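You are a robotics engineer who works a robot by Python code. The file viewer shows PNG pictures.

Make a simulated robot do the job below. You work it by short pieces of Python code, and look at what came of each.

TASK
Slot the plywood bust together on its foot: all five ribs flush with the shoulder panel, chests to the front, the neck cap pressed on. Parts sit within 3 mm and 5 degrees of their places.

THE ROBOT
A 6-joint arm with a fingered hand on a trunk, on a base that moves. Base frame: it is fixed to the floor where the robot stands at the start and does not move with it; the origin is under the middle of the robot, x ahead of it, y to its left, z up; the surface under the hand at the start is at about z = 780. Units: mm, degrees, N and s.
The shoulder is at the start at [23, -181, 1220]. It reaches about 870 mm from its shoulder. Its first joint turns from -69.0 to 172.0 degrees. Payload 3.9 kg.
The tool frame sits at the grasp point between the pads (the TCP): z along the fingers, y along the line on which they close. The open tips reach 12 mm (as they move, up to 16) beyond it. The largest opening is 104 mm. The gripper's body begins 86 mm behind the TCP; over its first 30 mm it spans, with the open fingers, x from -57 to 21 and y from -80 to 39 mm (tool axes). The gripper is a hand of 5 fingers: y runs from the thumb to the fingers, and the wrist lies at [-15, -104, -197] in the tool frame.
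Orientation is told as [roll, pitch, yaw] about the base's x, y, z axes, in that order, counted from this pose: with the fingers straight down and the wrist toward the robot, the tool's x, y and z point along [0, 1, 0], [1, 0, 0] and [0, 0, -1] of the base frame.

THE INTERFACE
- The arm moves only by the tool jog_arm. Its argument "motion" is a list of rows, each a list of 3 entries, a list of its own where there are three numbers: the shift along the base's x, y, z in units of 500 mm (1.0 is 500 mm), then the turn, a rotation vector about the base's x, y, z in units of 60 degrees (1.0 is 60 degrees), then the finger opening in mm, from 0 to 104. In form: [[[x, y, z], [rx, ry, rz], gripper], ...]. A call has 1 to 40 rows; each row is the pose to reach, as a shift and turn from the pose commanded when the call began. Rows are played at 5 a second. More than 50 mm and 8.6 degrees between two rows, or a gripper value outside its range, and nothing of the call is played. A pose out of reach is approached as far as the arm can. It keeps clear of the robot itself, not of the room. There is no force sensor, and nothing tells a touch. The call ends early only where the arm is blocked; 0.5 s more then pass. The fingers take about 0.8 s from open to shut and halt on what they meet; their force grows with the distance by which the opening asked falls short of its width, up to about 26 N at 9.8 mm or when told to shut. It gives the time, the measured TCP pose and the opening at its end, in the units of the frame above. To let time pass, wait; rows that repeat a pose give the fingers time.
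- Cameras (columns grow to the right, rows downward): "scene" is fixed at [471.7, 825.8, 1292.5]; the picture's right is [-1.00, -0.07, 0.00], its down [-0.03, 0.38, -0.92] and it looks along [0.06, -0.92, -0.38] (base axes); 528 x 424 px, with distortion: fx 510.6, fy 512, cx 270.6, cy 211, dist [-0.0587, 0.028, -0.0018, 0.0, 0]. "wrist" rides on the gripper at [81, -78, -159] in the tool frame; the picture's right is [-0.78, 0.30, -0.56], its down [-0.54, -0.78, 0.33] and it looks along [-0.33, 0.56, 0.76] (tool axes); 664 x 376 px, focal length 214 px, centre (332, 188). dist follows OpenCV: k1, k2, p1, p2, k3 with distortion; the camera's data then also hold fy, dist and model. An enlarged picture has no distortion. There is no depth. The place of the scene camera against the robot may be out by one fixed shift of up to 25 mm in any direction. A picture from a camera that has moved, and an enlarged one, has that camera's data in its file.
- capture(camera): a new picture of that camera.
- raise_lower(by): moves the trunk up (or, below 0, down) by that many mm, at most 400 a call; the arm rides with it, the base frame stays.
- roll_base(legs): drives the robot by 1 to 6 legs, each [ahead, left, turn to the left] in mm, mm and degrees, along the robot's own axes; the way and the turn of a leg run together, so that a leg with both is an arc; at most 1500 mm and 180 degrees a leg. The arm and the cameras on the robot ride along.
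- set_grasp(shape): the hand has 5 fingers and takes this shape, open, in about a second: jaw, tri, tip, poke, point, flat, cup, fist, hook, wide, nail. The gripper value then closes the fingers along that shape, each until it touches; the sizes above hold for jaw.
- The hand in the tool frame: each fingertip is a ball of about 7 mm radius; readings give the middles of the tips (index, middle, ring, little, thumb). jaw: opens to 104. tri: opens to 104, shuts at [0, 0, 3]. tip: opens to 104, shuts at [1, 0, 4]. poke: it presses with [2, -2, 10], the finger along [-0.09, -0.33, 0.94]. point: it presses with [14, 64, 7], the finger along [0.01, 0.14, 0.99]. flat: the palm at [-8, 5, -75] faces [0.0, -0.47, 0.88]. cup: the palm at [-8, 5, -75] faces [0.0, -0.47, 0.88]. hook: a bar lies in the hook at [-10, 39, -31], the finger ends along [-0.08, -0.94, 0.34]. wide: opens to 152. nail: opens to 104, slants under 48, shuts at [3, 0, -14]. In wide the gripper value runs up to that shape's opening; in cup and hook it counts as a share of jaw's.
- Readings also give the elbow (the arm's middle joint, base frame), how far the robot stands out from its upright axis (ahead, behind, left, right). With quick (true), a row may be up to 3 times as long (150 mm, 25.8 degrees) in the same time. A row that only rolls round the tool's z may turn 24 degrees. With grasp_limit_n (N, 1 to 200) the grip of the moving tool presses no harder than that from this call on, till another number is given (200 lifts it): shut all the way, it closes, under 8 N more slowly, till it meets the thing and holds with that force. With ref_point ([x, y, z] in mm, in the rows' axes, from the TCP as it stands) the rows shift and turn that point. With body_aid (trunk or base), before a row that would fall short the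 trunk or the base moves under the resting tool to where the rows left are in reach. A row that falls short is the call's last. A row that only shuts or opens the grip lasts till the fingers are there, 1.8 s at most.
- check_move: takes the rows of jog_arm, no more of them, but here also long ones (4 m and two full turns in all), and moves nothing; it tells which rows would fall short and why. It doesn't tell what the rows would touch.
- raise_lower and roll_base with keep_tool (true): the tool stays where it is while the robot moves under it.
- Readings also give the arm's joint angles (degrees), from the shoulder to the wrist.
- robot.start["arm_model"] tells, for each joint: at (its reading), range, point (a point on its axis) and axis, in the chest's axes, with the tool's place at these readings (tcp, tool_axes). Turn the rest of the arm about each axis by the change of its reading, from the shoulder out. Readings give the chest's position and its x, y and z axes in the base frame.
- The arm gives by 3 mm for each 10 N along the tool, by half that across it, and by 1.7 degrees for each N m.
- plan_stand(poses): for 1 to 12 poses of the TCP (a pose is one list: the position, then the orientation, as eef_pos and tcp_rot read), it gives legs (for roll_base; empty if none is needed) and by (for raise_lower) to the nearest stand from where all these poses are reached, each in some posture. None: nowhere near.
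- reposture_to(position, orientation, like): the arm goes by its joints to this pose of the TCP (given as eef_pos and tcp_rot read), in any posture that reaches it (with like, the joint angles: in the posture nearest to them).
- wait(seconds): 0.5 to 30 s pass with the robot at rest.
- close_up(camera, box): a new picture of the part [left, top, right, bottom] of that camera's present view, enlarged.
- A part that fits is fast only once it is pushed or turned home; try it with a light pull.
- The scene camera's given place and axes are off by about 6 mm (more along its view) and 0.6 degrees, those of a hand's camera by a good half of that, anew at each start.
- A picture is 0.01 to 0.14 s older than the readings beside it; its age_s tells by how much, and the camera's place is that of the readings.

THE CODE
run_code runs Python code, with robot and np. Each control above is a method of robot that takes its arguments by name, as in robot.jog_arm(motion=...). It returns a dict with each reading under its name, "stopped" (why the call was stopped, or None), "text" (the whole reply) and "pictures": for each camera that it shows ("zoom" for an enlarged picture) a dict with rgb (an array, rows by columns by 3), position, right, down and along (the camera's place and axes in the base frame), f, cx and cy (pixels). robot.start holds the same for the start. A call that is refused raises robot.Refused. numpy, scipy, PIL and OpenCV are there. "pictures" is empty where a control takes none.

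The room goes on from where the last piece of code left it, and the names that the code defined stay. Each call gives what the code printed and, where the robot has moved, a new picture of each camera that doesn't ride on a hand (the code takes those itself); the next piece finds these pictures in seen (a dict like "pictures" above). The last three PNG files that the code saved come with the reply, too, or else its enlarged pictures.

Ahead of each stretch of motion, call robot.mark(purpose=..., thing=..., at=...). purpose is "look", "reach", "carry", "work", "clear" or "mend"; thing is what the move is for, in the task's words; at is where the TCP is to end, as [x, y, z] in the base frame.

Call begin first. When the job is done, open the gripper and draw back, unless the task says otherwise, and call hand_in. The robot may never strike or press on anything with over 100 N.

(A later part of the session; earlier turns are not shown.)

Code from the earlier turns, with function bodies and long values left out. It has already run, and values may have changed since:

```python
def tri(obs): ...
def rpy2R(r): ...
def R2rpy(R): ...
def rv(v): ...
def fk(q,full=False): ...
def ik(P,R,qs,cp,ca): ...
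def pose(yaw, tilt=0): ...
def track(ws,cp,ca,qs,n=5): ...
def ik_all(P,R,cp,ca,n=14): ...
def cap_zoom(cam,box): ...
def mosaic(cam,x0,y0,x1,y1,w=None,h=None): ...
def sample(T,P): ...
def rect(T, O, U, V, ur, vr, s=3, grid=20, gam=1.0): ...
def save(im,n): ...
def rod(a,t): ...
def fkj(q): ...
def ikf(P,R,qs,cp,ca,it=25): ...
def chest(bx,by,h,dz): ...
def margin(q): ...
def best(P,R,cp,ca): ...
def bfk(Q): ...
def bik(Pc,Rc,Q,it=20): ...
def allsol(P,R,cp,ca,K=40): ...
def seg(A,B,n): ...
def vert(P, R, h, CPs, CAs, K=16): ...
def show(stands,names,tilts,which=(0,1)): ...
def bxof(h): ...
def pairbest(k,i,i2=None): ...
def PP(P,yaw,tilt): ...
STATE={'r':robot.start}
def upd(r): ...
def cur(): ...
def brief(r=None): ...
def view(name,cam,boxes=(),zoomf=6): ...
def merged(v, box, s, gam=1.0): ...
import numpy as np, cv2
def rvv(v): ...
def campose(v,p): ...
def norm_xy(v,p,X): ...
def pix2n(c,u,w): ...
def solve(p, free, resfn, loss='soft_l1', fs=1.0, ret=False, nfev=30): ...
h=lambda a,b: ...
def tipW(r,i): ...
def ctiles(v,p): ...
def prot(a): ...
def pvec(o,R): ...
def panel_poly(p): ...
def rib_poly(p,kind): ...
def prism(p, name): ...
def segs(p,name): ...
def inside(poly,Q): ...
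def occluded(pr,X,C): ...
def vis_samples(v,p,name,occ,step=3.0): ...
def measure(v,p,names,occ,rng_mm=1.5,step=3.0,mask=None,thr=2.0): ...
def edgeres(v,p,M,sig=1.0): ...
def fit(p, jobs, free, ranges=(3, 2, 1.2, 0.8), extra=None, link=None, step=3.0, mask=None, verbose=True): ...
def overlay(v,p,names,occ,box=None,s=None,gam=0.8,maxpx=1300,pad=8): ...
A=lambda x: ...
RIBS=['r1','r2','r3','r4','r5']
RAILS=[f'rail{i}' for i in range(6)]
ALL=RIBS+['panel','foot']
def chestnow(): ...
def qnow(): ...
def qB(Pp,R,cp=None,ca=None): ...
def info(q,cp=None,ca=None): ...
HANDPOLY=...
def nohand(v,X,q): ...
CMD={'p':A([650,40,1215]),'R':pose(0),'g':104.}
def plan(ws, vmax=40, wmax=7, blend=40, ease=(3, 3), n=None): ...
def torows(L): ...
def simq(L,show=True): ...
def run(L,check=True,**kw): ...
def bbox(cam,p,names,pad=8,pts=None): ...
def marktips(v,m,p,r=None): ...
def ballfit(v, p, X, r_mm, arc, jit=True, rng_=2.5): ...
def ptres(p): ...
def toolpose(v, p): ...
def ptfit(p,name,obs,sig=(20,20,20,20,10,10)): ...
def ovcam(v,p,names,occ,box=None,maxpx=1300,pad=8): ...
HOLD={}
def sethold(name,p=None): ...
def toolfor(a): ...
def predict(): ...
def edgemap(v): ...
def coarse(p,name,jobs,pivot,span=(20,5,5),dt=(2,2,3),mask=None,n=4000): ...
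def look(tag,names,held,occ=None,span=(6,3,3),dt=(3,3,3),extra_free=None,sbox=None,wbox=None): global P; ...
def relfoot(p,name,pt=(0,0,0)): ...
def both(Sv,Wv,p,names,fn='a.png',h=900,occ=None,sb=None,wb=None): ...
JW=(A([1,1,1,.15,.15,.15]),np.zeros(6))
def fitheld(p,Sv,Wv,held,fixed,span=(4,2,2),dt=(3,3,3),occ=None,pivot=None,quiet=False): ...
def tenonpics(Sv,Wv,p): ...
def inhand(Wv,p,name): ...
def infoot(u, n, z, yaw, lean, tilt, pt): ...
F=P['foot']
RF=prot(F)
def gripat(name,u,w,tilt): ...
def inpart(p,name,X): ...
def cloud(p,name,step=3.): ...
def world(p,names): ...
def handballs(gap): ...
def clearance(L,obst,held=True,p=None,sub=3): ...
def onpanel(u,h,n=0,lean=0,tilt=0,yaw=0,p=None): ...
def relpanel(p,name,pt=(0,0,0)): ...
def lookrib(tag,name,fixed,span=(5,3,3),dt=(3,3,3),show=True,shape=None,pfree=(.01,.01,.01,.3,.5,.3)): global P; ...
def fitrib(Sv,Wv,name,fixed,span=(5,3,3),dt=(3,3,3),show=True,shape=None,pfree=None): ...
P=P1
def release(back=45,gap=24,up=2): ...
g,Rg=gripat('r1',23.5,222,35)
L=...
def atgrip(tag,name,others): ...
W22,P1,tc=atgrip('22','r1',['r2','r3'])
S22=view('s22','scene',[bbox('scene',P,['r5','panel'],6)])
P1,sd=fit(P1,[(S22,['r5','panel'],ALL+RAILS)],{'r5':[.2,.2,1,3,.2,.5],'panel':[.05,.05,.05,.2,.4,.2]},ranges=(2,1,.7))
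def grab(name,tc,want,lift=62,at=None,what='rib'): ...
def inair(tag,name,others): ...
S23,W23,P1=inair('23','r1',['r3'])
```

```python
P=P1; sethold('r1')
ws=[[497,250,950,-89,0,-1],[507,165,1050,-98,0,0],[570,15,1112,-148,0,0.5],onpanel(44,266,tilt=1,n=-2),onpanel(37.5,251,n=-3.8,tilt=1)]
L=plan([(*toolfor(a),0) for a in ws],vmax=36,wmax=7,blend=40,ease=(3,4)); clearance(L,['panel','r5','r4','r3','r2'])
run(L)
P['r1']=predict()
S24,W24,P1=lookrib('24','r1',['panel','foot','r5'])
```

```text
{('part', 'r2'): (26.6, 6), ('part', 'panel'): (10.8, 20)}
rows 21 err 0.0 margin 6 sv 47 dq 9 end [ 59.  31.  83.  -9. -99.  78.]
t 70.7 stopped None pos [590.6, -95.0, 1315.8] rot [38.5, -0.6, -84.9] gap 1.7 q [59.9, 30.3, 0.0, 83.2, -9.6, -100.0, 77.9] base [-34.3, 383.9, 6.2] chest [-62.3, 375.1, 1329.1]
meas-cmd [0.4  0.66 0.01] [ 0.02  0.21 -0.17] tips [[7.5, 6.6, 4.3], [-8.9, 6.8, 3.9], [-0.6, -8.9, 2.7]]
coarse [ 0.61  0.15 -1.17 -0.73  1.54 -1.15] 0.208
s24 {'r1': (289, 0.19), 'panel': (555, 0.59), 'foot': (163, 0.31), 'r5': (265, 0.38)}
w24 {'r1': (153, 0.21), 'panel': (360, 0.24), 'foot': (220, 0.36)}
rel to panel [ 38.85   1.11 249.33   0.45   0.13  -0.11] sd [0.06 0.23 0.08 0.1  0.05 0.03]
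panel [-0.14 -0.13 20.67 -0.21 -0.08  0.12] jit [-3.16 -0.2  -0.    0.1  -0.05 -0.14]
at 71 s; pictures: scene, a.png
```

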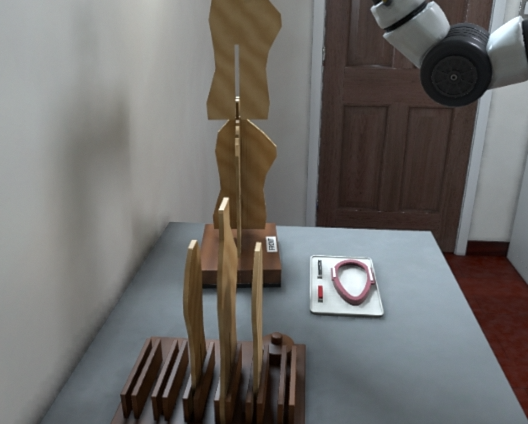

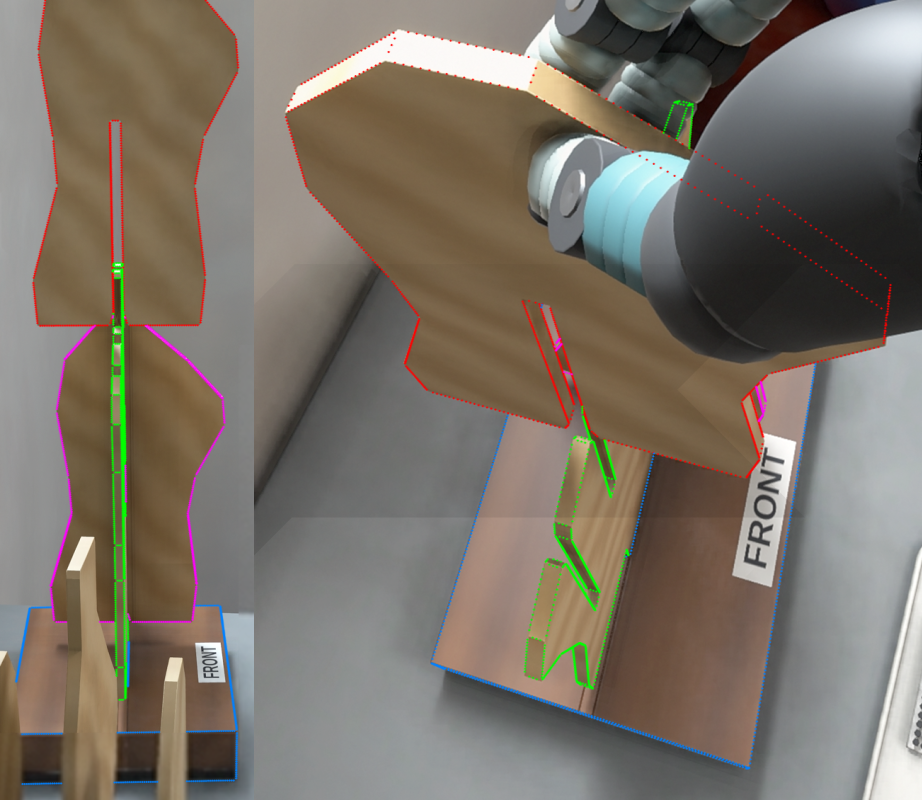

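```python
P=P1; sethold('r1')
robot.mark(purpose='work',thing='inner rib into the panel',at=[592,-97,1064])
L=plan([(*toolfor(onpanel(36,245.5)),0)],n=2,ease=(1,0))+[(*toolfor(onpanel(36,h)),0) for h in (241,235,226,213,196,178,160,145,133,123,114,106,99,93,90)]
run(L)
P['r1']=predict()
S25,W25,P1=lookrib('25','r1',['panel','foot','r5'],span=(3,2,2),dt=(3,3,12))
```

```text
rows 17 err 0.0 margin 16 sv 81 dq 3 end [ 36.  34.  88.  -5. -85.  93.]
t 74.3 stopped None pos [582.7, -98.8, 1180.8] rot [40.6, -0.7, -85.0] gap 2.0 q [36.5, 34.6, 0.0, 89.4, -3.7, -86.6, 92.7] base [-34.4, 383.9, 6.1] chest [-72.8, 381.1, 1329.1]
meas-cmd [-8.95 -0.07 24.39] [-0.04 -1.8   0.2 ] tips [[9.3, 7.9, 5.3], [-8.4, 2.5, 1.1], [7.0, -9.5, 2.9]]
coarse [  2.63   2.59  -1.8   -0.5    0.59 -14.88] 1.595
s25 {'r1': (44, 0.25), 'panel': (269, 0.7), 'foot': (161, 0.31), 'r5': (8, 0.82)}
w25 {'r1': (27, 0.49), 'panel': (133, 0.71), 'foot': (185, 0.37), 'r5': (9, 0.44)}
rel to panel [30.73  9.06 77.95  3.9   1.47 -1.7 ] sd [0.23 0.84 0.38 1.01 0.2  0.09]
panel [-0.15 -0.13 20.67 -0.44 -0.03  0.06] jit [-3.12 -0.21 -1.79  0.06 -0.04  0.08]
at 74 s; pictures: scene, a.png
```

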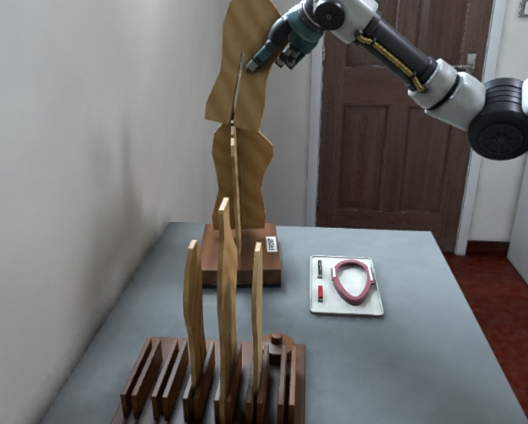

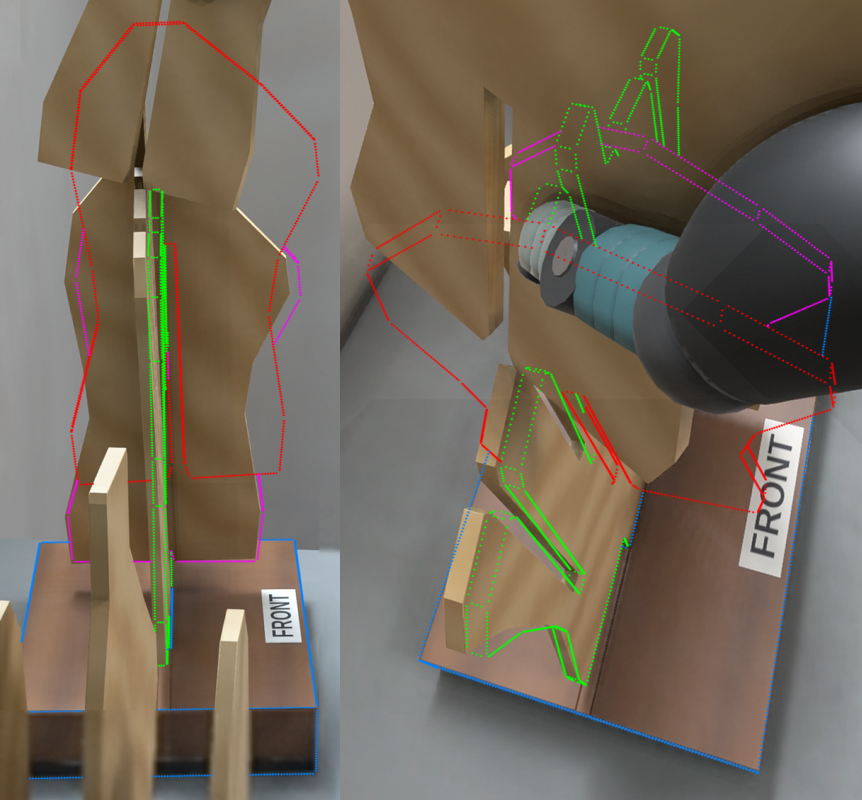

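```python
print(STATE['r']['text'])
S26=view('s26','scene',[(195,0,345,290)]); W26=view('w26','wrist',[(150,0,420,376)]); W26['hp']='grip'
save(merged(S26,(195,0,345,170),7,.75)['rgb'],'a.png')
save(merged(W26,(150,0,450,376),3.2,.75)['rgb'],'b.png')
save(merged(S26,(215,95,255,150),18,.75)['rgb'],'c.png')
```

```text
time: 74.3
eef_pos: [582.7, -98.8, 1180.8]
tcp_rot: [40.6, -0.7, -85.0]
finger_gap: 2.0
shape: tri
fingertips: [[9.3, 7.9, 5.3], [-8.4, 2.5, 1.1], [-24.9, -3.9, -65.9], [-36.8, -5.2, -71.5], [7.0, -9.5, 2.9]]
joint angles: [36.5, 34.6, 0.0, 89.4, -3.7, -86.6, 92.7]
elbow: [201.1, 38.9, 1129.7]
joints allow a turn about the tool's z of: [100.0, -90.0]
trunk travel left (down, up): [-434.0, 23.0]
robot x, y, heading: [-34.4, 383.9, 6.1]
stands out: [585.0, 285.0, 284.0, 590.0]
chest position: [-72.8, 381.1, 1329.1]
chest axes: [[0.9945, 0.1051, 0.0037], [-0.1051, 0.9945, -0.0009], [-0.0038, 0.0005, 1.0]]
at 74 s; pictures: a.png, b.png, c.png
```

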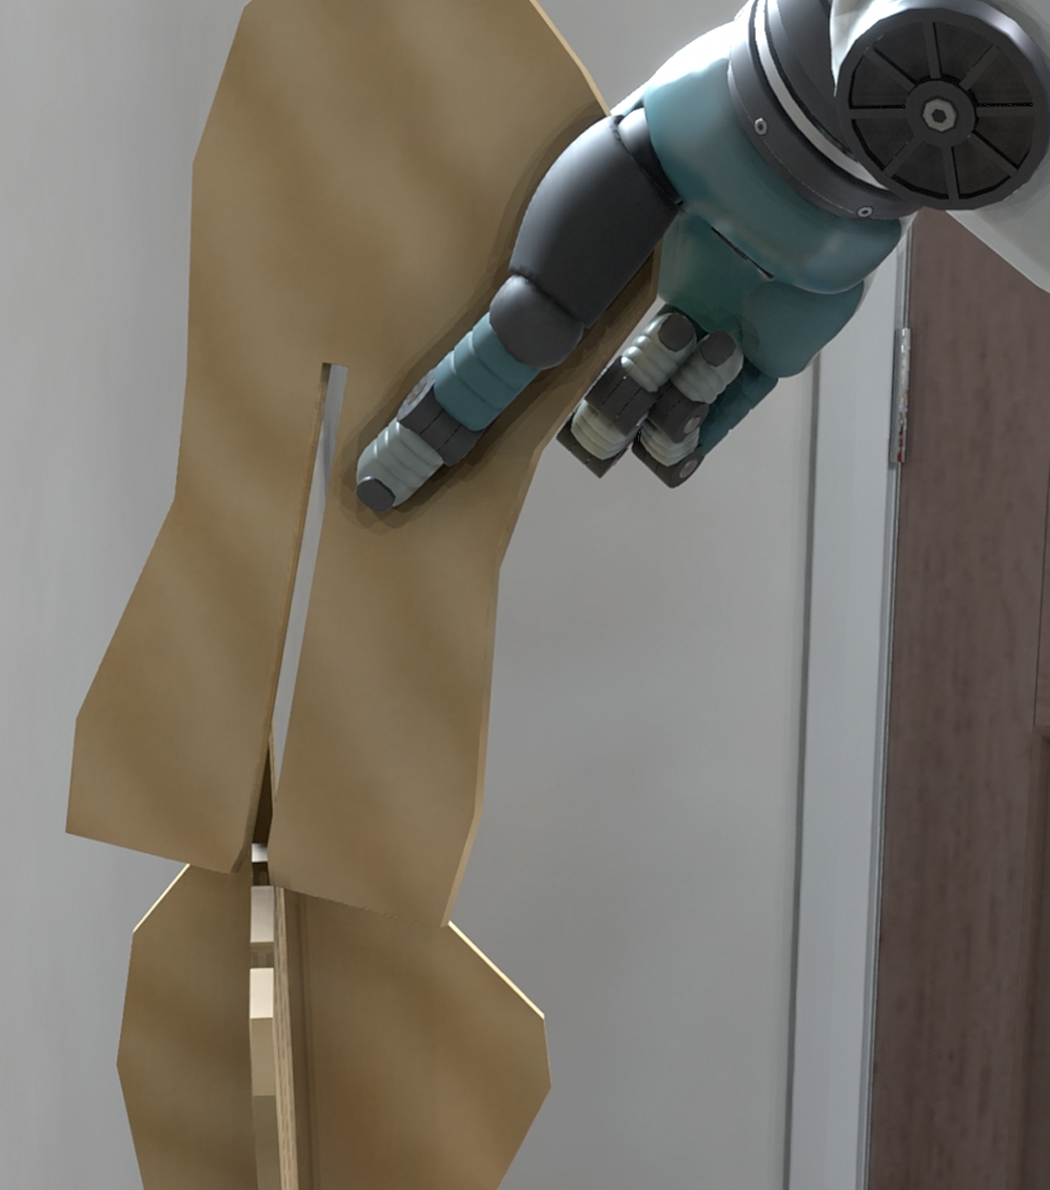

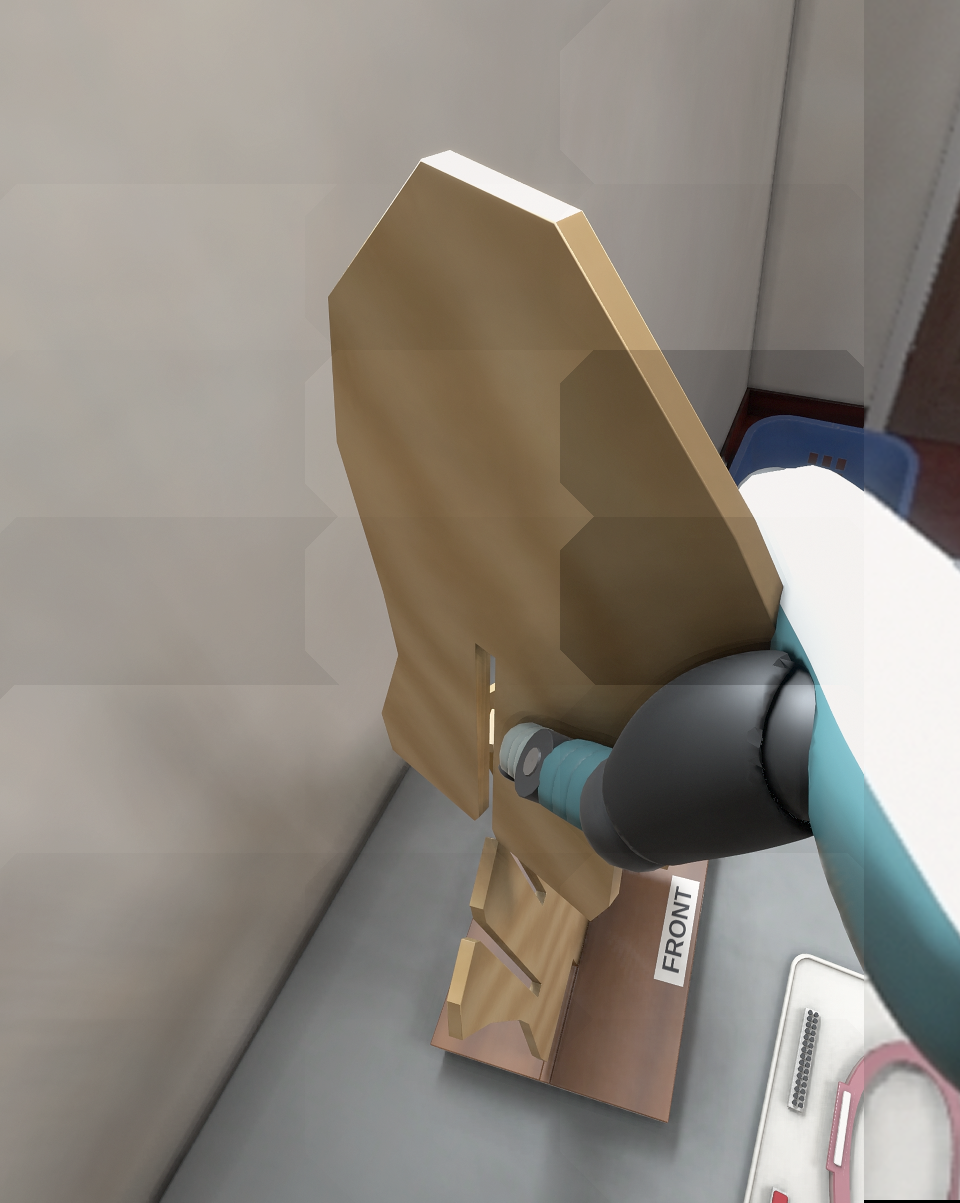

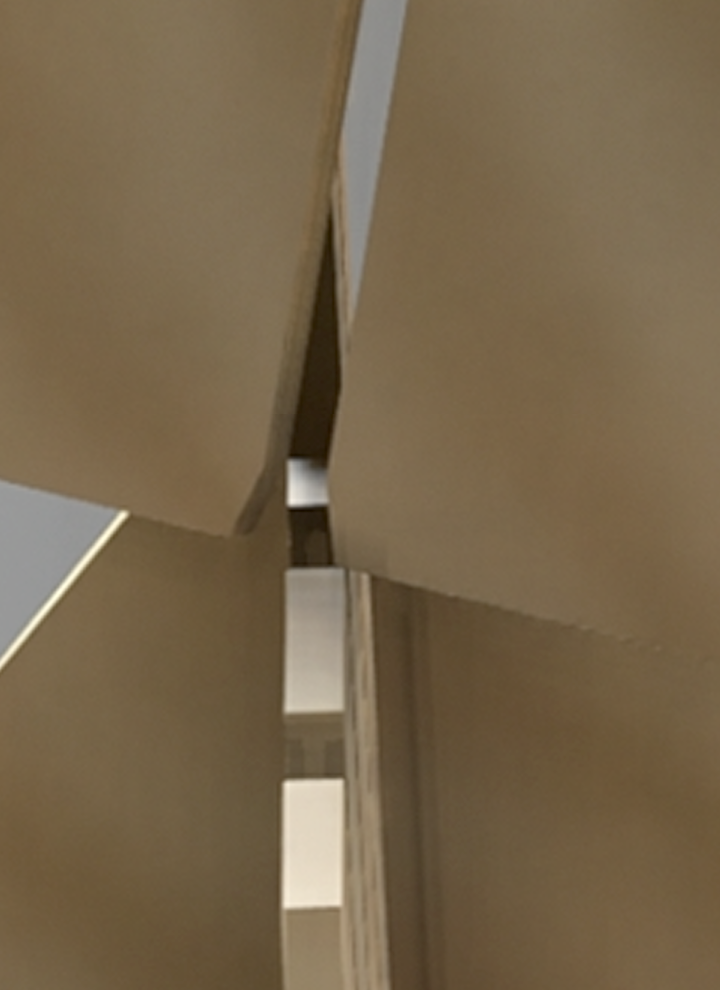

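```python
ca_=merged(S26,(195,0,345,170),7); cb_=merged(W26,(150,0,450,376),3.2)
PH=dict(P); PH['j_w26']=np.zeros(6); Pbefore=dict(P)
PH['r1']=onpanel(42,238,tilt=10,yaw=20)
obs=[(S26,ca_,(-53.8,-3,0),67,832),(S26,ca_,(54.3,-3,0),441,925),(S26,ca_,(-46.8,-3,170.2),193,160),(S26,ca_,(-37.7,-3,90),175,498),(S26,ca_,(-3.4,-3,130),322,363),
 (W26,cb_,(-12.1,-3,239.6),421,161),(W26,cb_,(12.1,-3,239.6),556,223),(W26,cb_,(-39.7,-3,208.7),329,297),(W26,cb_,(-53.8,-3,0),393,750),(W26,cb_,(54.3,-3,0),592,921)]
PH=ptfit(PH,'r1',obs,sig=(30,30,30,40,20,20))
HANDPOLY['low']=A([(303,226),(335,228),(345,210),(385,195),(378,145),(420,140),(664,240),(664,376),(440,376),(400,265),(345,275),(305,250)]); W26['hp']='low'
PH,sd=fit(PH,[(W26,['foot'],ALL),(S26,['foot'],ALL)],{'j_w26':A([3,3,3,.2,.2,.2]),'foot':[2,2,.01,1,.01,.01]},ranges=(4,3,2,1),mask=nohand); print('foot',PH['foot'],P['foot'],PH['j_w26'])
PH['panel']=pvec(F[:3]+RF@[0,-0.7,20.6],RF@prot([0,0,0,0,1.9,0]))
PH,sd=fit(PH,[(W26,['panel','r1'],ALL),(S26,['panel','r1'],ALL)],{'panel':[.5,.5,.5,1,1,1],'r1':[3,3,3,2,2,2]},ranges=(4,3,2,1,.7),mask=nohand)
print('panel',relfoot(PH,'panel')); print('rib',relpanel(PH,'r1'))
for pt in ((5.9,-3,0),(5.9,3,0),(-5.9,-3,0),(-5.9,3,0)): print(pt,relpanel(PH,'r1',pt)[:3])
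tp,tR=toolpose(W26,PH); print('tips in rib',[inpart(PH,'r1',tp+tR@A(STATE['r']['fingertips'][i])) for i in (0,1,4)])
both(S26,W26,PH,['r1','panel'],h=900)
```

```text
[ 626.78  -90.78 1080.   -195.35   -6.97    8.51] 3.268033004746651
w26 {'foot': (204, 0.31)}
s26 {'foot': (234, 0.4)}
foot [ 618.41 -127.58  821.52   97.02   -0.08   -0.11] [ 618.54 -127.8   821.51   97.03   -0.08   -0.11] [-1.86 -1.24  1.41  0.19  0.09  0.02]
w26 {'panel': (382, 0.41), 'r1': (275, 0.84)}
s26 {'panel': (545, 0.5), 'r1': (255, 0.64)}
panel [-0.46 -1.7  21.5   0.3   1.87  0.05]
rib [ 37.    -1.74 238.97 -22.74  -7.63  10.47]
(5.9, -3, 0) [ 42.12   2.41 238.3 ]
(5.9, 3, 0) [ 36.63   4.71 237.51]
(-5.9, -3, 0) [ 37.37  -8.18 240.43]
(-5.9, 3, 0) [ 31.89  -5.88 239.63]
tips in rib [array([ 11.04,  11.76, 107.24]), array([ 29.11,  13.5 , 101.73]), array([ 20.41,  -3.26, 107.01])]
at 74 s; pictures: a.png
```

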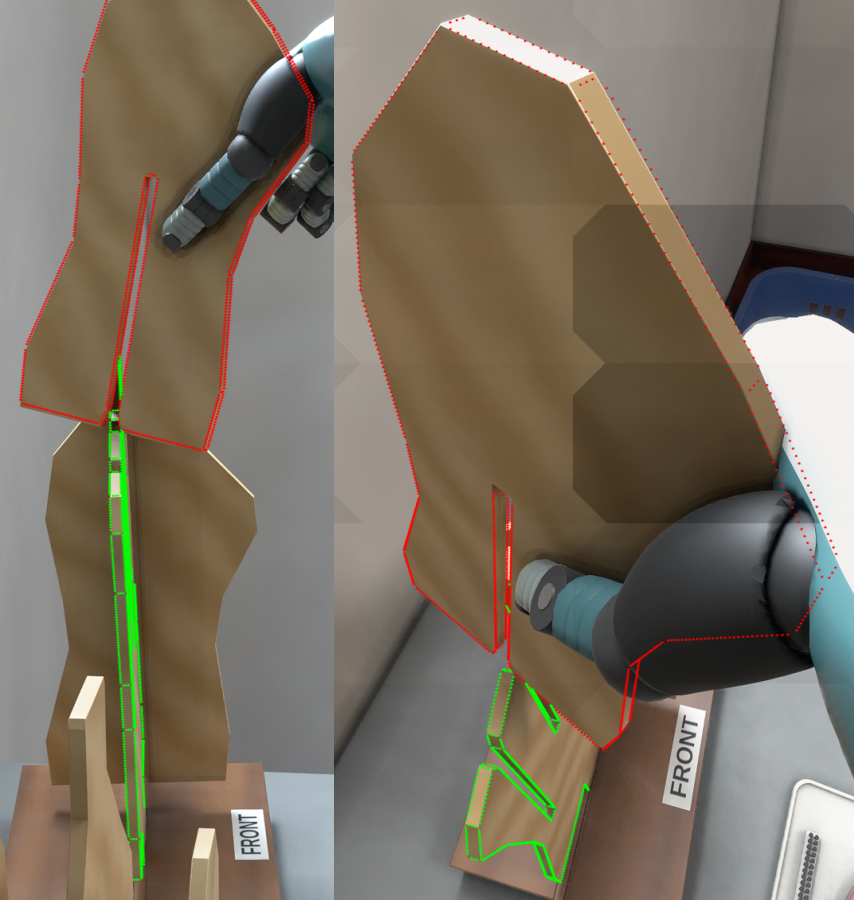

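```python
Pm,Rm=cur()
robot.mark(purpose='mend',thing='inner rib',at=[float(x) for x in Pm+[0,0,16]])
L=[(p,R,0) for p,R in seg((CMD['p'],CMD['R']),(Pm+[0,0,1],Rm),3)]+[(Pm+[0,0,z],Rm,0) for z in (5,11,16)]
run(L,check=False)
S27=view('s27','scene',[(195,0,345,290)]); W27=view('w27','wrist',[(220,30,420,376)]); W27['hp']='low'
a=merged(S27,(195,0,345,170),5,.75)['rgb']; b=merged(W27,(200,0,450,376),850/376,.75)['rgb']
save(np.hstack([a[:849],b[:849]]),'a.png')
```

```text
t 76.0 stopped None pos [583.4, -99.0, 1197.2] rot [40.3, -0.5, -85.3] gap 1.8 q [37.5, 35.3, 0.0, 92.3, -3.1, -90.1, 92.1] base [-34.3, 383.9, 6.2] chest [-62.0, 374.7, 1329.4]
meas-cmd [ 0.7 -0.2  0.4] [ 0.17  0.32 -0.3 ] tips [[9.3, 6.6, 4.7], [-9.6, 4.2, 1.8], [5.1, -11.0, 2.9]]
at 76 s; pictures: scene, a.png
```

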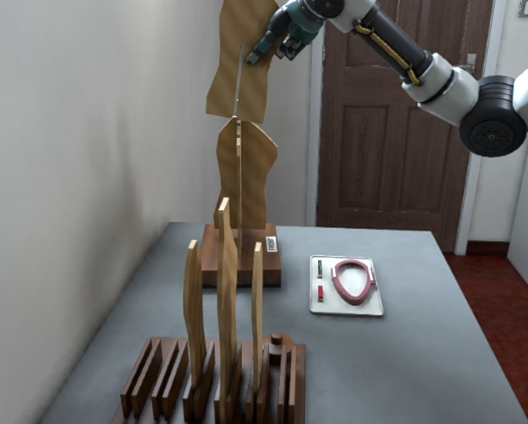

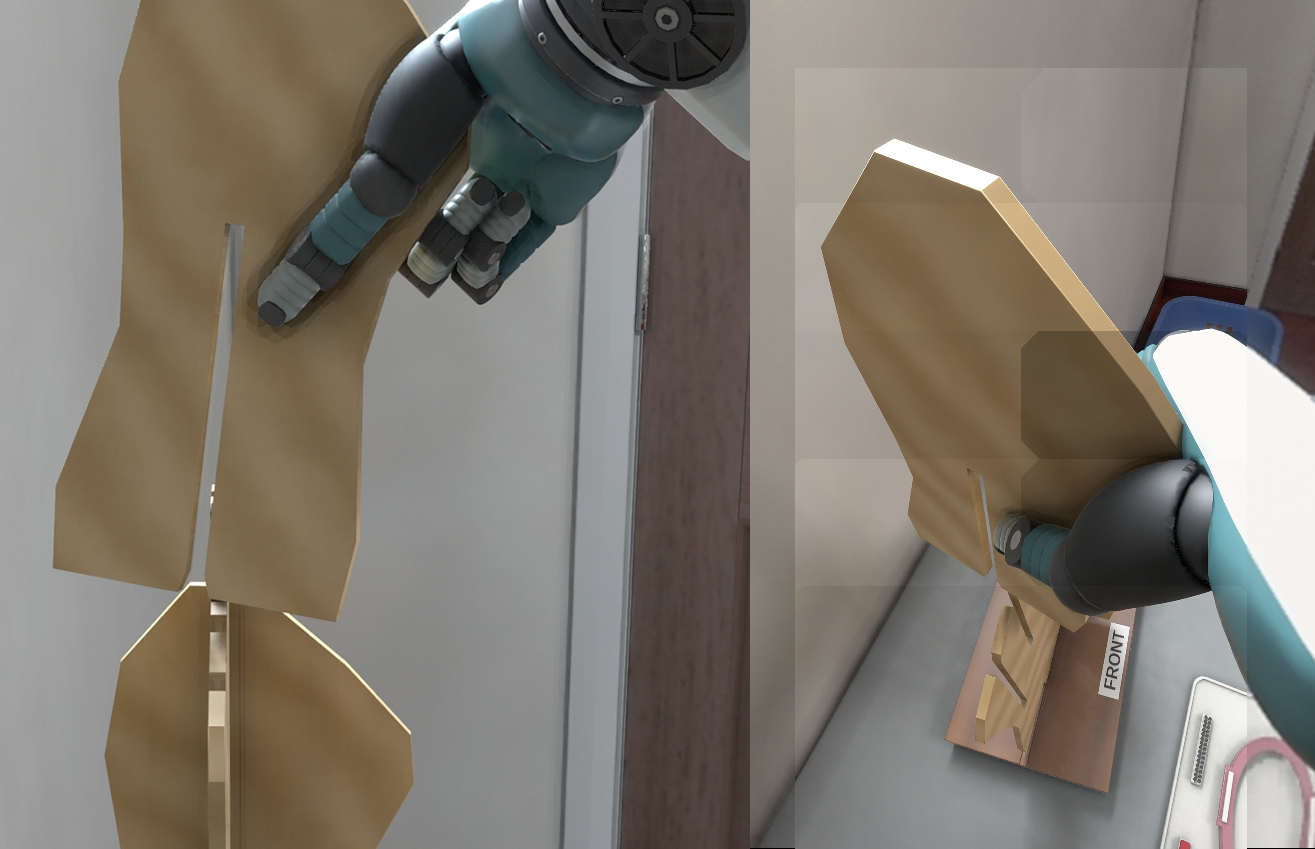

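```python
P1=dict(P,j_w27=np.zeros(6)); P1['r1']=PH['r1']+[0,0,8,0,0,0]
P1,_=fit(P1,[(W27,['foot','panel'],ALL)],{'j_w27':A([3,3,3,.2,.2,.2])},ranges=(4,3,2,1),mask=nohand); print(P1['j_w27'])
pv=cur()[0]
P1=coarse(P1,'r1',[(S27,ALL),(W27,ALL)],pv,span=(10,8,6),dt=(5,5,8),mask=nohand,n=8000)
P1,sd=fit(P1,[(W27,['panel','r1','foot'],ALL),(S27,['panel','r1','r5'],ALL)],{'panel':[.1,.1,.3,.3,1,.3],'r1':[3,3,3,2,2,2],'r5':[.2,.2,1,2,.3,.5],'j_w27':JW},ranges=(4,3,2,1,.7),mask=nohand)
print('panel',relfoot(P1,'panel')); print('rib',relpanel(P1,'r1'),'r5',relpanel(P1,'r5'))
tp,tR=toolpose(W27,P1); print('tips in rib',[inpart(P1,'r1',tp+tR@A(STATE['r']['fingertips'][i])) for i in (0,1,4)])
both(S27,W27,P1,['r1','panel'],h=900)
P=P1; sethold('r1')
for hh in (255,130,60,0):
    tp,tR=toolfor(onpanel(36,hh)); q=qB(tp,tR); print(hh,tp,R2rpy(tR),info(q))
L=plan([(*toolfor(onpanel(36,255)),0),(*toolfor(onpanel(36,0)),0)],vmax=20,blend=1); clearance(L,['panel','r5','foot'],held=False)
```

```text
w27 {'foot': (232, 0.59), 'panel': (347, 0.53)}
[ 1.93  1.25 -0.03  0.05  0.51 -0.15]
coarse [ 8.54  5.55 -1.26  0.43  1.42  4.09] 0.931
w27 {'panel': (400, 0.38), 'r1': (243, 0.47), 'foot': (247, 0.43)}
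s27 {'panel': (488, 0.62), 'r1': (337, 0.18), 'r5': (310, 0.25)}
panel [-0.2   0.33 20.82 -0.12 -0.59  0.13]
rib [ 30.48  -8.76 248.79 -15.13  -1.28   6.97] r5 [-35.98  -0.44  -0.78  -0.33   0.13   0.12]
tips in rib [array([ 13.8 ,   8.59, 109.96]), array([ 31.38,  10.17, 102.23]), array([ 22.13,  -7.55, 109.2 ])]
255 [ 587.69  -99.9  1206.75] [ 33.5   -0.51 -69.73] [ 41.  40.  89.  12. -89.  76.] m26 sv72 elb[ 205.    9. 1160.]
130 [ 589.15  -99.77 1081.76] [ 33.5   -0.51 -69.73] [ 27.  38.  86.   9. -73.  83.] m42 sv85 elb[ 159.   14. 1112.]
60 [ 589.96  -99.7  1011.77] [ 33.5   -0.51 -69.73] [ 23.  35.  80.   5. -63.  84.] m52 sv98 elb[ 146.   29. 1091.]
0 [590.66 -99.64 951.77] [ 33.5   -0.51 -69.73] [ 21.  31.  71.   1. -54.  86.] m54 sv89 elb[ 143.   46. 1078.]
{('hand', 'panel'): (1.6, 18), ('hand', 'r5'): (11.2, 17)}
at 76 s; pictures: a.png
```

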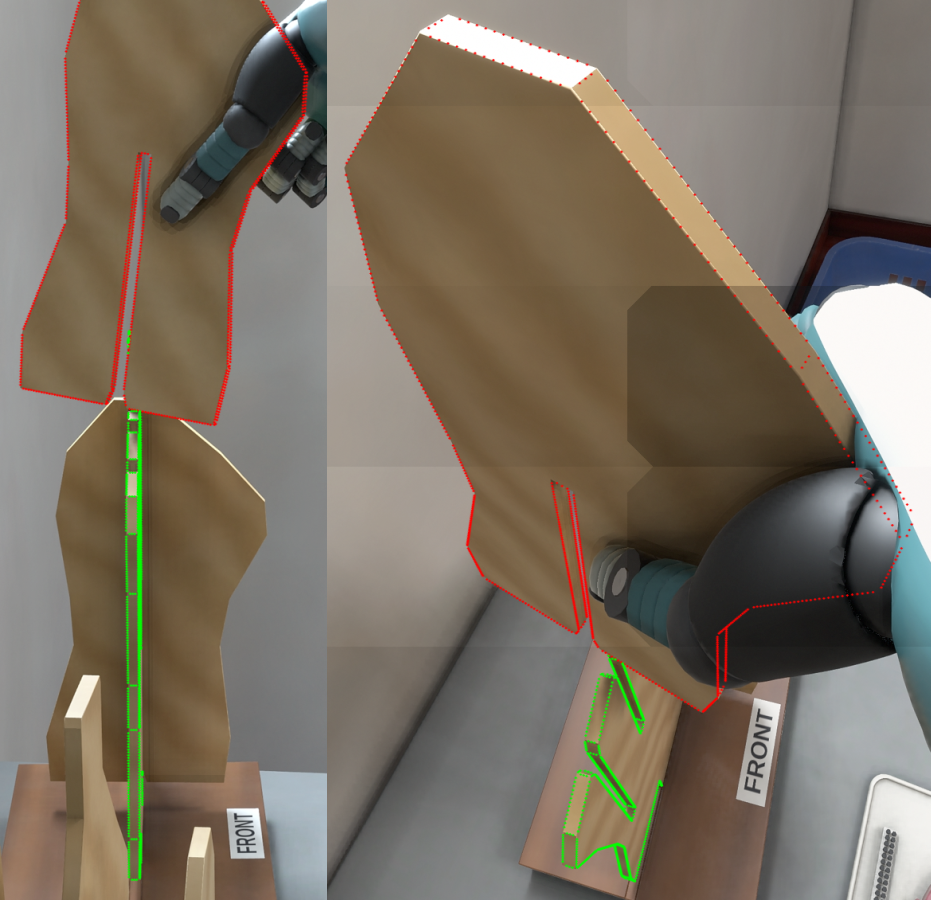

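```python
for pt in ((77,0,160),(75.4,0,180),(55.7,0,120),(49,0,208),(22,0,109),(0,0,0)):
    print(pt,HOLD['o']+HOLD['R']@A(pt))
print('plate normal in tool',HOLD['R'][:,1])
print('hand clearance at end, per ball')
tp,tR=toolfor(onpanel(36,0)); B=handballs(0); Wd=world(P,['panel','r5'])
for n,T in Wd.items():
    d=T.query(B[:,:3]@tR.T+tp)[0]-B[:,3]; print(n,[(B[i].round(0).tolist(),round(d[i],1)) for i in np.argsort(d)[:5]])
```

```text
(77, 0, 160) [-16.21 -16.63 -70.44]
(75.4, 0, 180) [ -4.05 -16.15 -86.39]
(55.7, 0, 120) [-20.52 -11.95 -25.57]
(49, 0, 208) [ 32.69  -9.88 -95.95]
(22, 0, 109) [ 1.04 -4.22  1.5 ]
(0, 0, 0) [-40.13   0.22 104.7 ]
plate normal in tool [-0.2   0.97 -0.12]
hand clearance at end, per ball
panel [([8.0, 9.0, 4.0, 7.0], np.float64(1.7)), ([8.0, 13.0, -1.0, 8.0], np.float64(2.7)), ([8.0, 17.0, -5.0, 8.0], np.float64(3.7)), ([8.0, 21.0, -9.0, 8.0], np.float64(4.7)), ([8.0, 21.0, -9.0, 8.0], np.float64(4.7))]
r5 [([-20.0, 25.0, -76.0, 15.0], np.float64(11.3)), ([-9.0, 32.0, -72.0, 10.0], np.float64(12.3)), ([-42.0, 25.0, -76.0, 15.0], np.float64(12.5)), ([-8.0, 34.0, -59.0, 10.0], np.float64(12.7)), ([-8.0, 35.0, -46.0, 9.0], np.float64(13.1))]
at 76 s; pictures: none, as the robot has not moved
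```

```python
robot.mark(purpose='mend',thing='inner rib',at=[588,-100,1200])
L=plan([(*toolfor(onpanel(35,254,n=-4,yaw=-7,tilt=3.5,lean=-.6)),0),(*toolfor(onpanel(36,247.5)),0)],vmax=12,wmax=3.2,blend=8,ease=(2,2)); clearance(L,['panel','r5'])
run(L)
P['r1']=predict()
def lookrib(tag,name,fixed,span=(5,3,3),dt=(3,3,3),show=True,shape=None,hp='grip'):
    Sv=view('s'+tag,'scene',[bbox('scene',P,[name],8),bbox('scene',P,['panel'],6)]); Wv=view('w'+tag,'wrist',[bbox('wrist',P,[name]+fixed,8)]); Wv['hp']=hp
    return (Sv,Wv,fitrib(Sv,Wv,name,fixed,span,dt,show,shape))
def fitrib(Sv,Wv,name,fixed,span=(5,3,3),dt=(3,3,3),show=True,shape=None):
    occ=ALL+RAILS; jn='j_'+Wv['name']; p=dict(P); p[jn]=np.zeros(6)
    on=[n for n in fixed if n in RIBS]
    rel={n:(prot(p['panel']).T@(p[n][:3]-p['panel'][:3]),prot(p['panel']).T@prot(p[n])) for n in on}
    # the panel (with its ribs) may lean on its tenon: find that in the scene picture first
    best=None; D,f,cx,cy=edgemap(Sv); a0=p['panel'].copy(); piv=a0[:3]+prot(a0)@[0,0,-45]
    def leaned(q,d):
        q=dict(q); R=prot(a0)@rvv([d,0,0]); q['panel']=pvec(piv+R@[0,0,45],R)
        for n,(o,Rr) in rel.items(): q[n]=pvec(q['panel'][:3]+R@o,R@Rr)
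        return q
    IT={n:vis_samples(Sv,p,n,occ,4.)[:2] for n in ['panel']+on}
    for d in np.arange(-2.6,2.61,0.1):
        q=leaned(p,d); X=np.concatenate([(lambda S,I,T:S[I,0]+(S[I,1]-S[I,0])*T[:,None])(segs(q,n),*IT[n]) for n in IT]); uv=norm_xy(Sv,q,X)*f+[cx,cy]
        c=np.minimum(D[np.clip(uv[:,1].astype(int),0,D.shape[0]-1),np.clip(uv[:,0].astype(int),0,D.shape[1]-1)],3).mean()
        if best is None or c<best[0]: best=(c,d)
    if abs(best[1])>0.15: print('panel lean changed by',round(best[1],1)); p=leaned(p,best[1])
    p,_=fit(p,[(Wv,fixed,occ)],{jn:(A([2,2,2,.2,.2,.2]),np.zeros(6))},ranges=(5,4,3,2,1),mask=nohand,verbose=False)
    p=coarse(p,name,[(Sv,occ),(Wv,occ)],cur()[0],span=span,dt=dt,mask=nohand,n=3000)
    fr={name:[3,3,3,2,2,2],jn:(A([2,2,2,.2,.2,.2]),np.zeros(6)),'panel':[.1,.1,.1,.2,.4,.2]}
    for n in on: fr[n]=[.2,.2,.2,1,.3,.4]
    if shape: fr[shape]=np.where(p[shape]==0,0,1.5)
    p,sd=fit(p,[(Sv,[name]+fixed,occ),(Wv,[name]+fixed,occ)],fr,ranges=(3,2,1,.7),mask=nohand)
    print('rel to panel',relpanel(p,name),'sd',sd[name]); print('panel',relfoot(p,'panel'),'jit',p[jn])
    tp,tR=toolpose(Wv,p); print('tips in rib',[inpart(p,name,tp+tR@A(STATE['r']['fingertips'][i])).round(1) for i in (0,1,4)])
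    if show: both(Sv,Wv,p,[name]+fixed,h=800)
    return p
def mouthpic(Sv,Wv,p,u,h,fn='b.png'):
    a=p['panel']; X=a[:3]+prot(a)@[u,0,h]; ims=[]
    for v,hw in ((Sv,14),(Wv,16)):
        c=norm_xy(v,p,X)*v['full']['f']+[v['full']['cx'],v['full']['cy']]
        ims.append(merged(v,(c[0]-hw,c[1]-hw,c[0]+hw,c[1]+hw),600/(2*hw),.75)['rgb'][:598,:598])
    save(np.hstack(ims),fn)
S28,W28,P1=lookrib('28','r1',['panel','foot','r5'],span=(8,5,5),hp='low')
mouthpic(S28,W28,P1,36,242)
```

```text
{('part', 'panel'): (6.4, 0)}
rows 8 err 0.0 margin 26 sv 72 dq 3 end [ 40.  40.  89.  12. -88.  77.]
t 78.1 stopped None pos [588.4, -99.7, 1198.2] rot [33.7, -0.4, -69.9] gap 0.9 q [40.1, 40.4, 0.0, 90.0, 11.5, -88.8, 76.8] base [-34.3, 383.9, 6.2] chest [-62.0, 374.5, 1329.5]
meas-cmd [ 0.62  0.19 -1.05] [ 0.18 -0.15 -0.17] tips [[9.7, 7.0, 5.7], [-10.7, 3.7, 2.2], [5.2, -9.5, 3.5]]
coarse [-0.15 -0.56  0.28  1.62 -0.24  0.33] 0.49
s28 {'r1': (281, 0.22), 'panel': (499, 0.57), 'foot': (159, 0.35), 'r5': (273, 0.23)}
w28 {'r1': (231, 0.42), 'panel': (404, 0.29), 'foot': (172, 0.26), 'r5': (11, 0.99)}
rel to panel [ 36.61  -2.33 248.43  -0.37  -0.37   0.54] sd [0.06 0.29 0.09 0.07 0.07 0.03]
panel [-0.14  0.57 20.82 -0.18 -0.54  0.1 ] jit [-1.68  0.67  0.52  0.12  0.05  0.03]
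tips in rib [array([ 12.5,   7.2, 108.8]), array([ 31.8,   8.6, 100.7]), array([ 21.2,  -7.6, 108.1])]
at 78 s; pictures: scene, a.png, b.png
```

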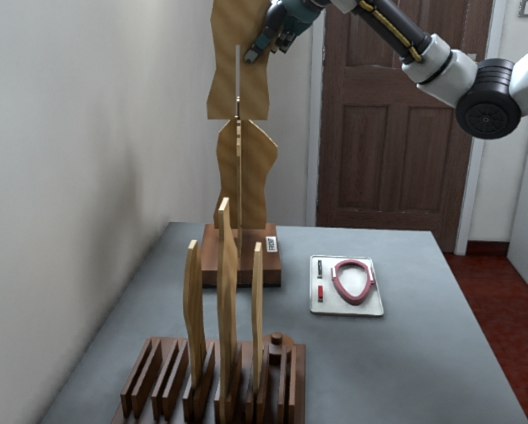

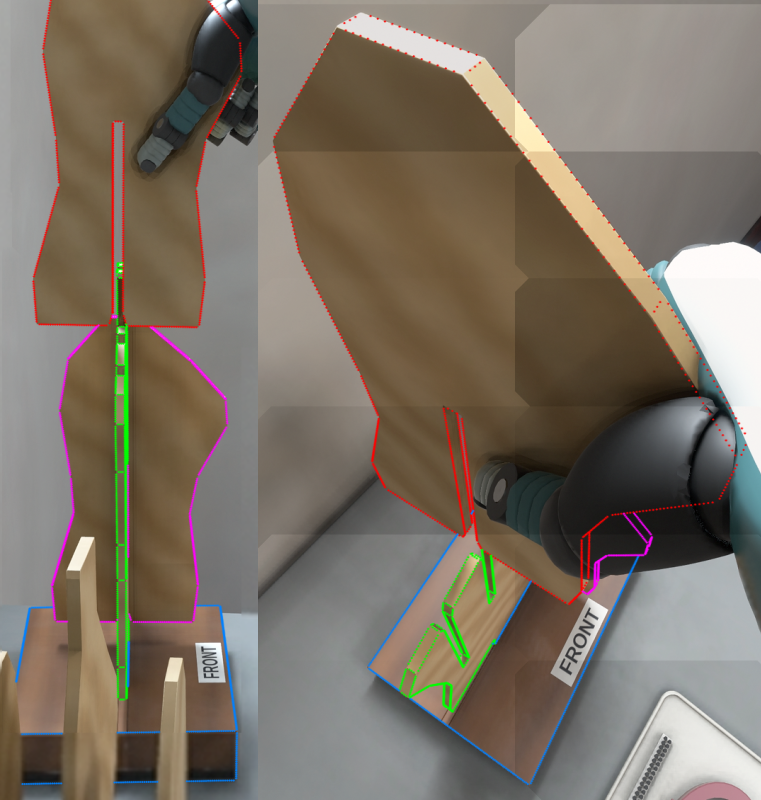

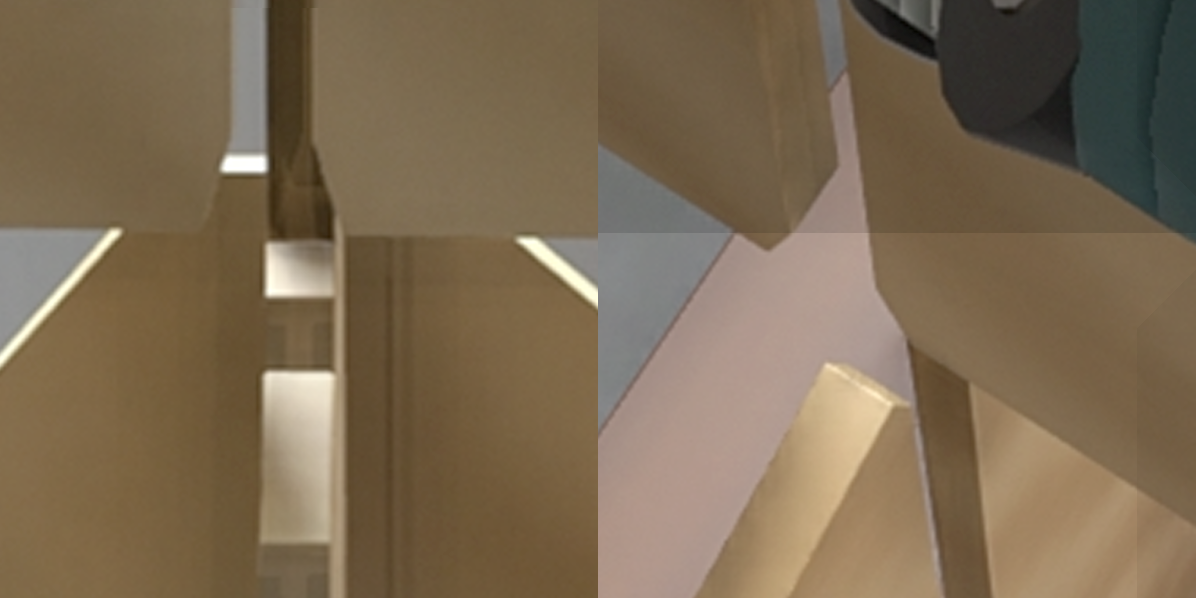

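```python
P=P1; sethold('r1')
robot.mark(purpose='work',thing='inner rib into the panel',at=[590,-100,952])
L=plan([(*toolfor(onpanel(36,245)),0)],n=2,ease=(1,0))+[(*toolfor(onpanel(36,h)),0) for h in (243,239,235,231,227)]
run(L)
P['r1']=predict()
S29,W29,P1=lookrib('29','r1',['panel','foot','r5'],span=(4,3,3),dt=(3,3,12),hp='low')
```

```text
rows 7 err 0.0 margin 27 sv 72 dq 1 end [ 37.  41.  90.  12. -86.  77.]
t 79.9 stopped None pos [584.7, -100.5, 1177.5] rot [32.8, -0.9, -69.3] gap 0.9 q [37.2, 40.5, 0.0, 90.4, 11.4, -87.0, 77.3] base [-34.3, 383.9, 6.2] chest [-62.1, 374.4, 1329.5]
meas-cmd [-2.06 -0.42 -0.57] [-0.17  0.02  0.05] tips [[8.9, 8.6, 5.3], [-10.7, 3.7, 2.2], [5.2, -9.5, 3.5]]
coarse [-0.29 -0.04 -0.32 -0.76  0.14  0.67] 0.307
s29 {'r1': (291, 0.28), 'panel': (534, 0.66), 'foot': (146, 0.39), 'r5': (224, 0.17)}
w29 {'r1': (236, 0.42), 'panel': (409, 0.31), 'foot': (162, 0.34)}
rel to panel [ 36.19   1.13 227.36  -0.39   0.05  -0.12] sd [0.06 0.26 0.09 0.07 0.07 0.03]
panel [-0.09  0.71 20.81 -0.2  -0.5   0.05] jit [-2.41 -1.04  0.13  0.07  0.13 -0.09]
tips in rib [array([ 16.2,  11.2, 108.3]), array([ 35. ,  11. , 100.4]), array([ 24.6,  -5.4, 107.7])]
at 80 s; pictures: scene, a.png
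```

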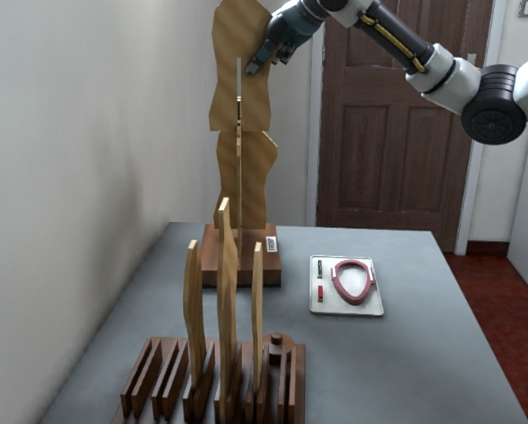

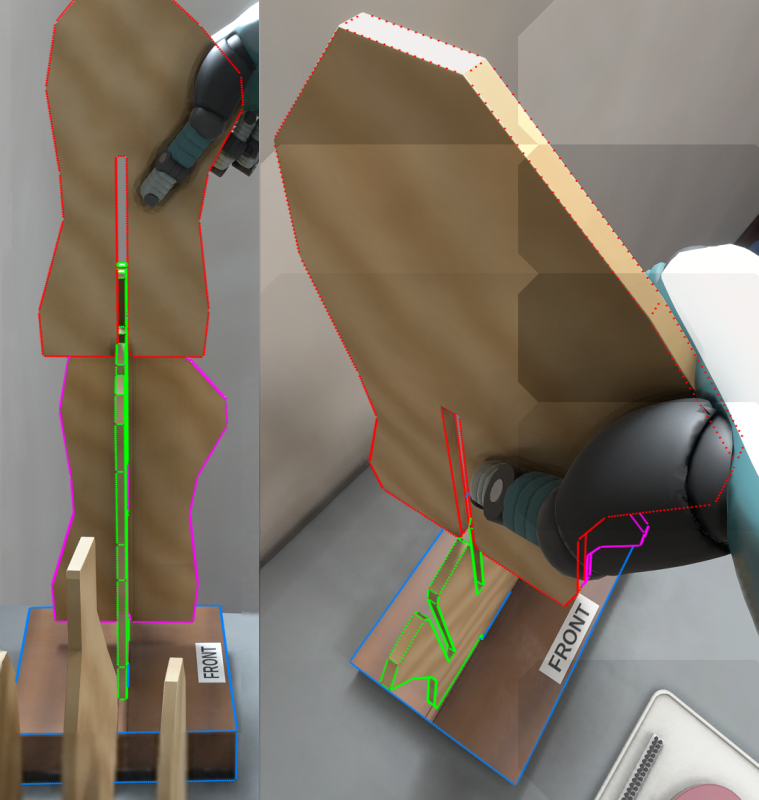

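```python
P=P1; sethold('r1')
run(plan([(*toolfor(onpanel(36,141,n=0.2)),0)],vmax=18,ease=(2,2)))
P['r1']=predict()
S30,W30,P1=lookrib('30','r1',['panel','foot','r5'],span=(4,3,3),dt=(3,3,12),hp='low')
mouthpic(S30,W30,P1,36,245)
```

```text
rows 7 err 0.0 margin 30 sv 73 dq 2 end [ 27.  39.  87.  10. -75.  81.]
t 81.8 stopped None pos [588.4, -101.3, 1092.2] rot [32.8, -0.9, -69.3] gap 0.7 q [27.9, 38.5, 0.0, 87.0, 8.9, -75.6, 81.3] base [-34.3, 383.9, 6.2] chest [-62.2, 374.5, 1329.5]
meas-cmd [ 0.01 -1.07  0.53] [-0.23  0.13 -0.34] tips [[9.0, 7.0, 5.2], [-8.9, 2.6, 2.2], [5.2, -9.5, 3.5]]
panel lean changed by 0.4
coarse [-0.99 -0.28  0.17  1.72  0.08 -0.06] 0.253
s30 {'r1': (307, 0.4), 'panel': (411, 0.47), 'foot': (165, 0.36), 'r5': (190, 0.2)}
w30 {'r1': (212, 0.35), 'panel': (340, 0.38), 'foot': (128, 0.48)}
rel to panel [ 35.86  -0.8  140.28  -1.07  -0.29   0.52] sd [0.06 0.2  0.08 0.07 0.08 0.03]
panel [-0.05  0.39 20.79 -0.17 -0.15  0.06] jit [-1.37 -0.4  -1.52  0.21  0.1  -0.05]
tips in rib [array([ 15. ,   9.3, 108.6]), array([ 32.3,   9.4, 101.6]), array([ 23.2,  -5.6, 107.8])]
at 82 s; pictures: scene, a.png, b.png
```

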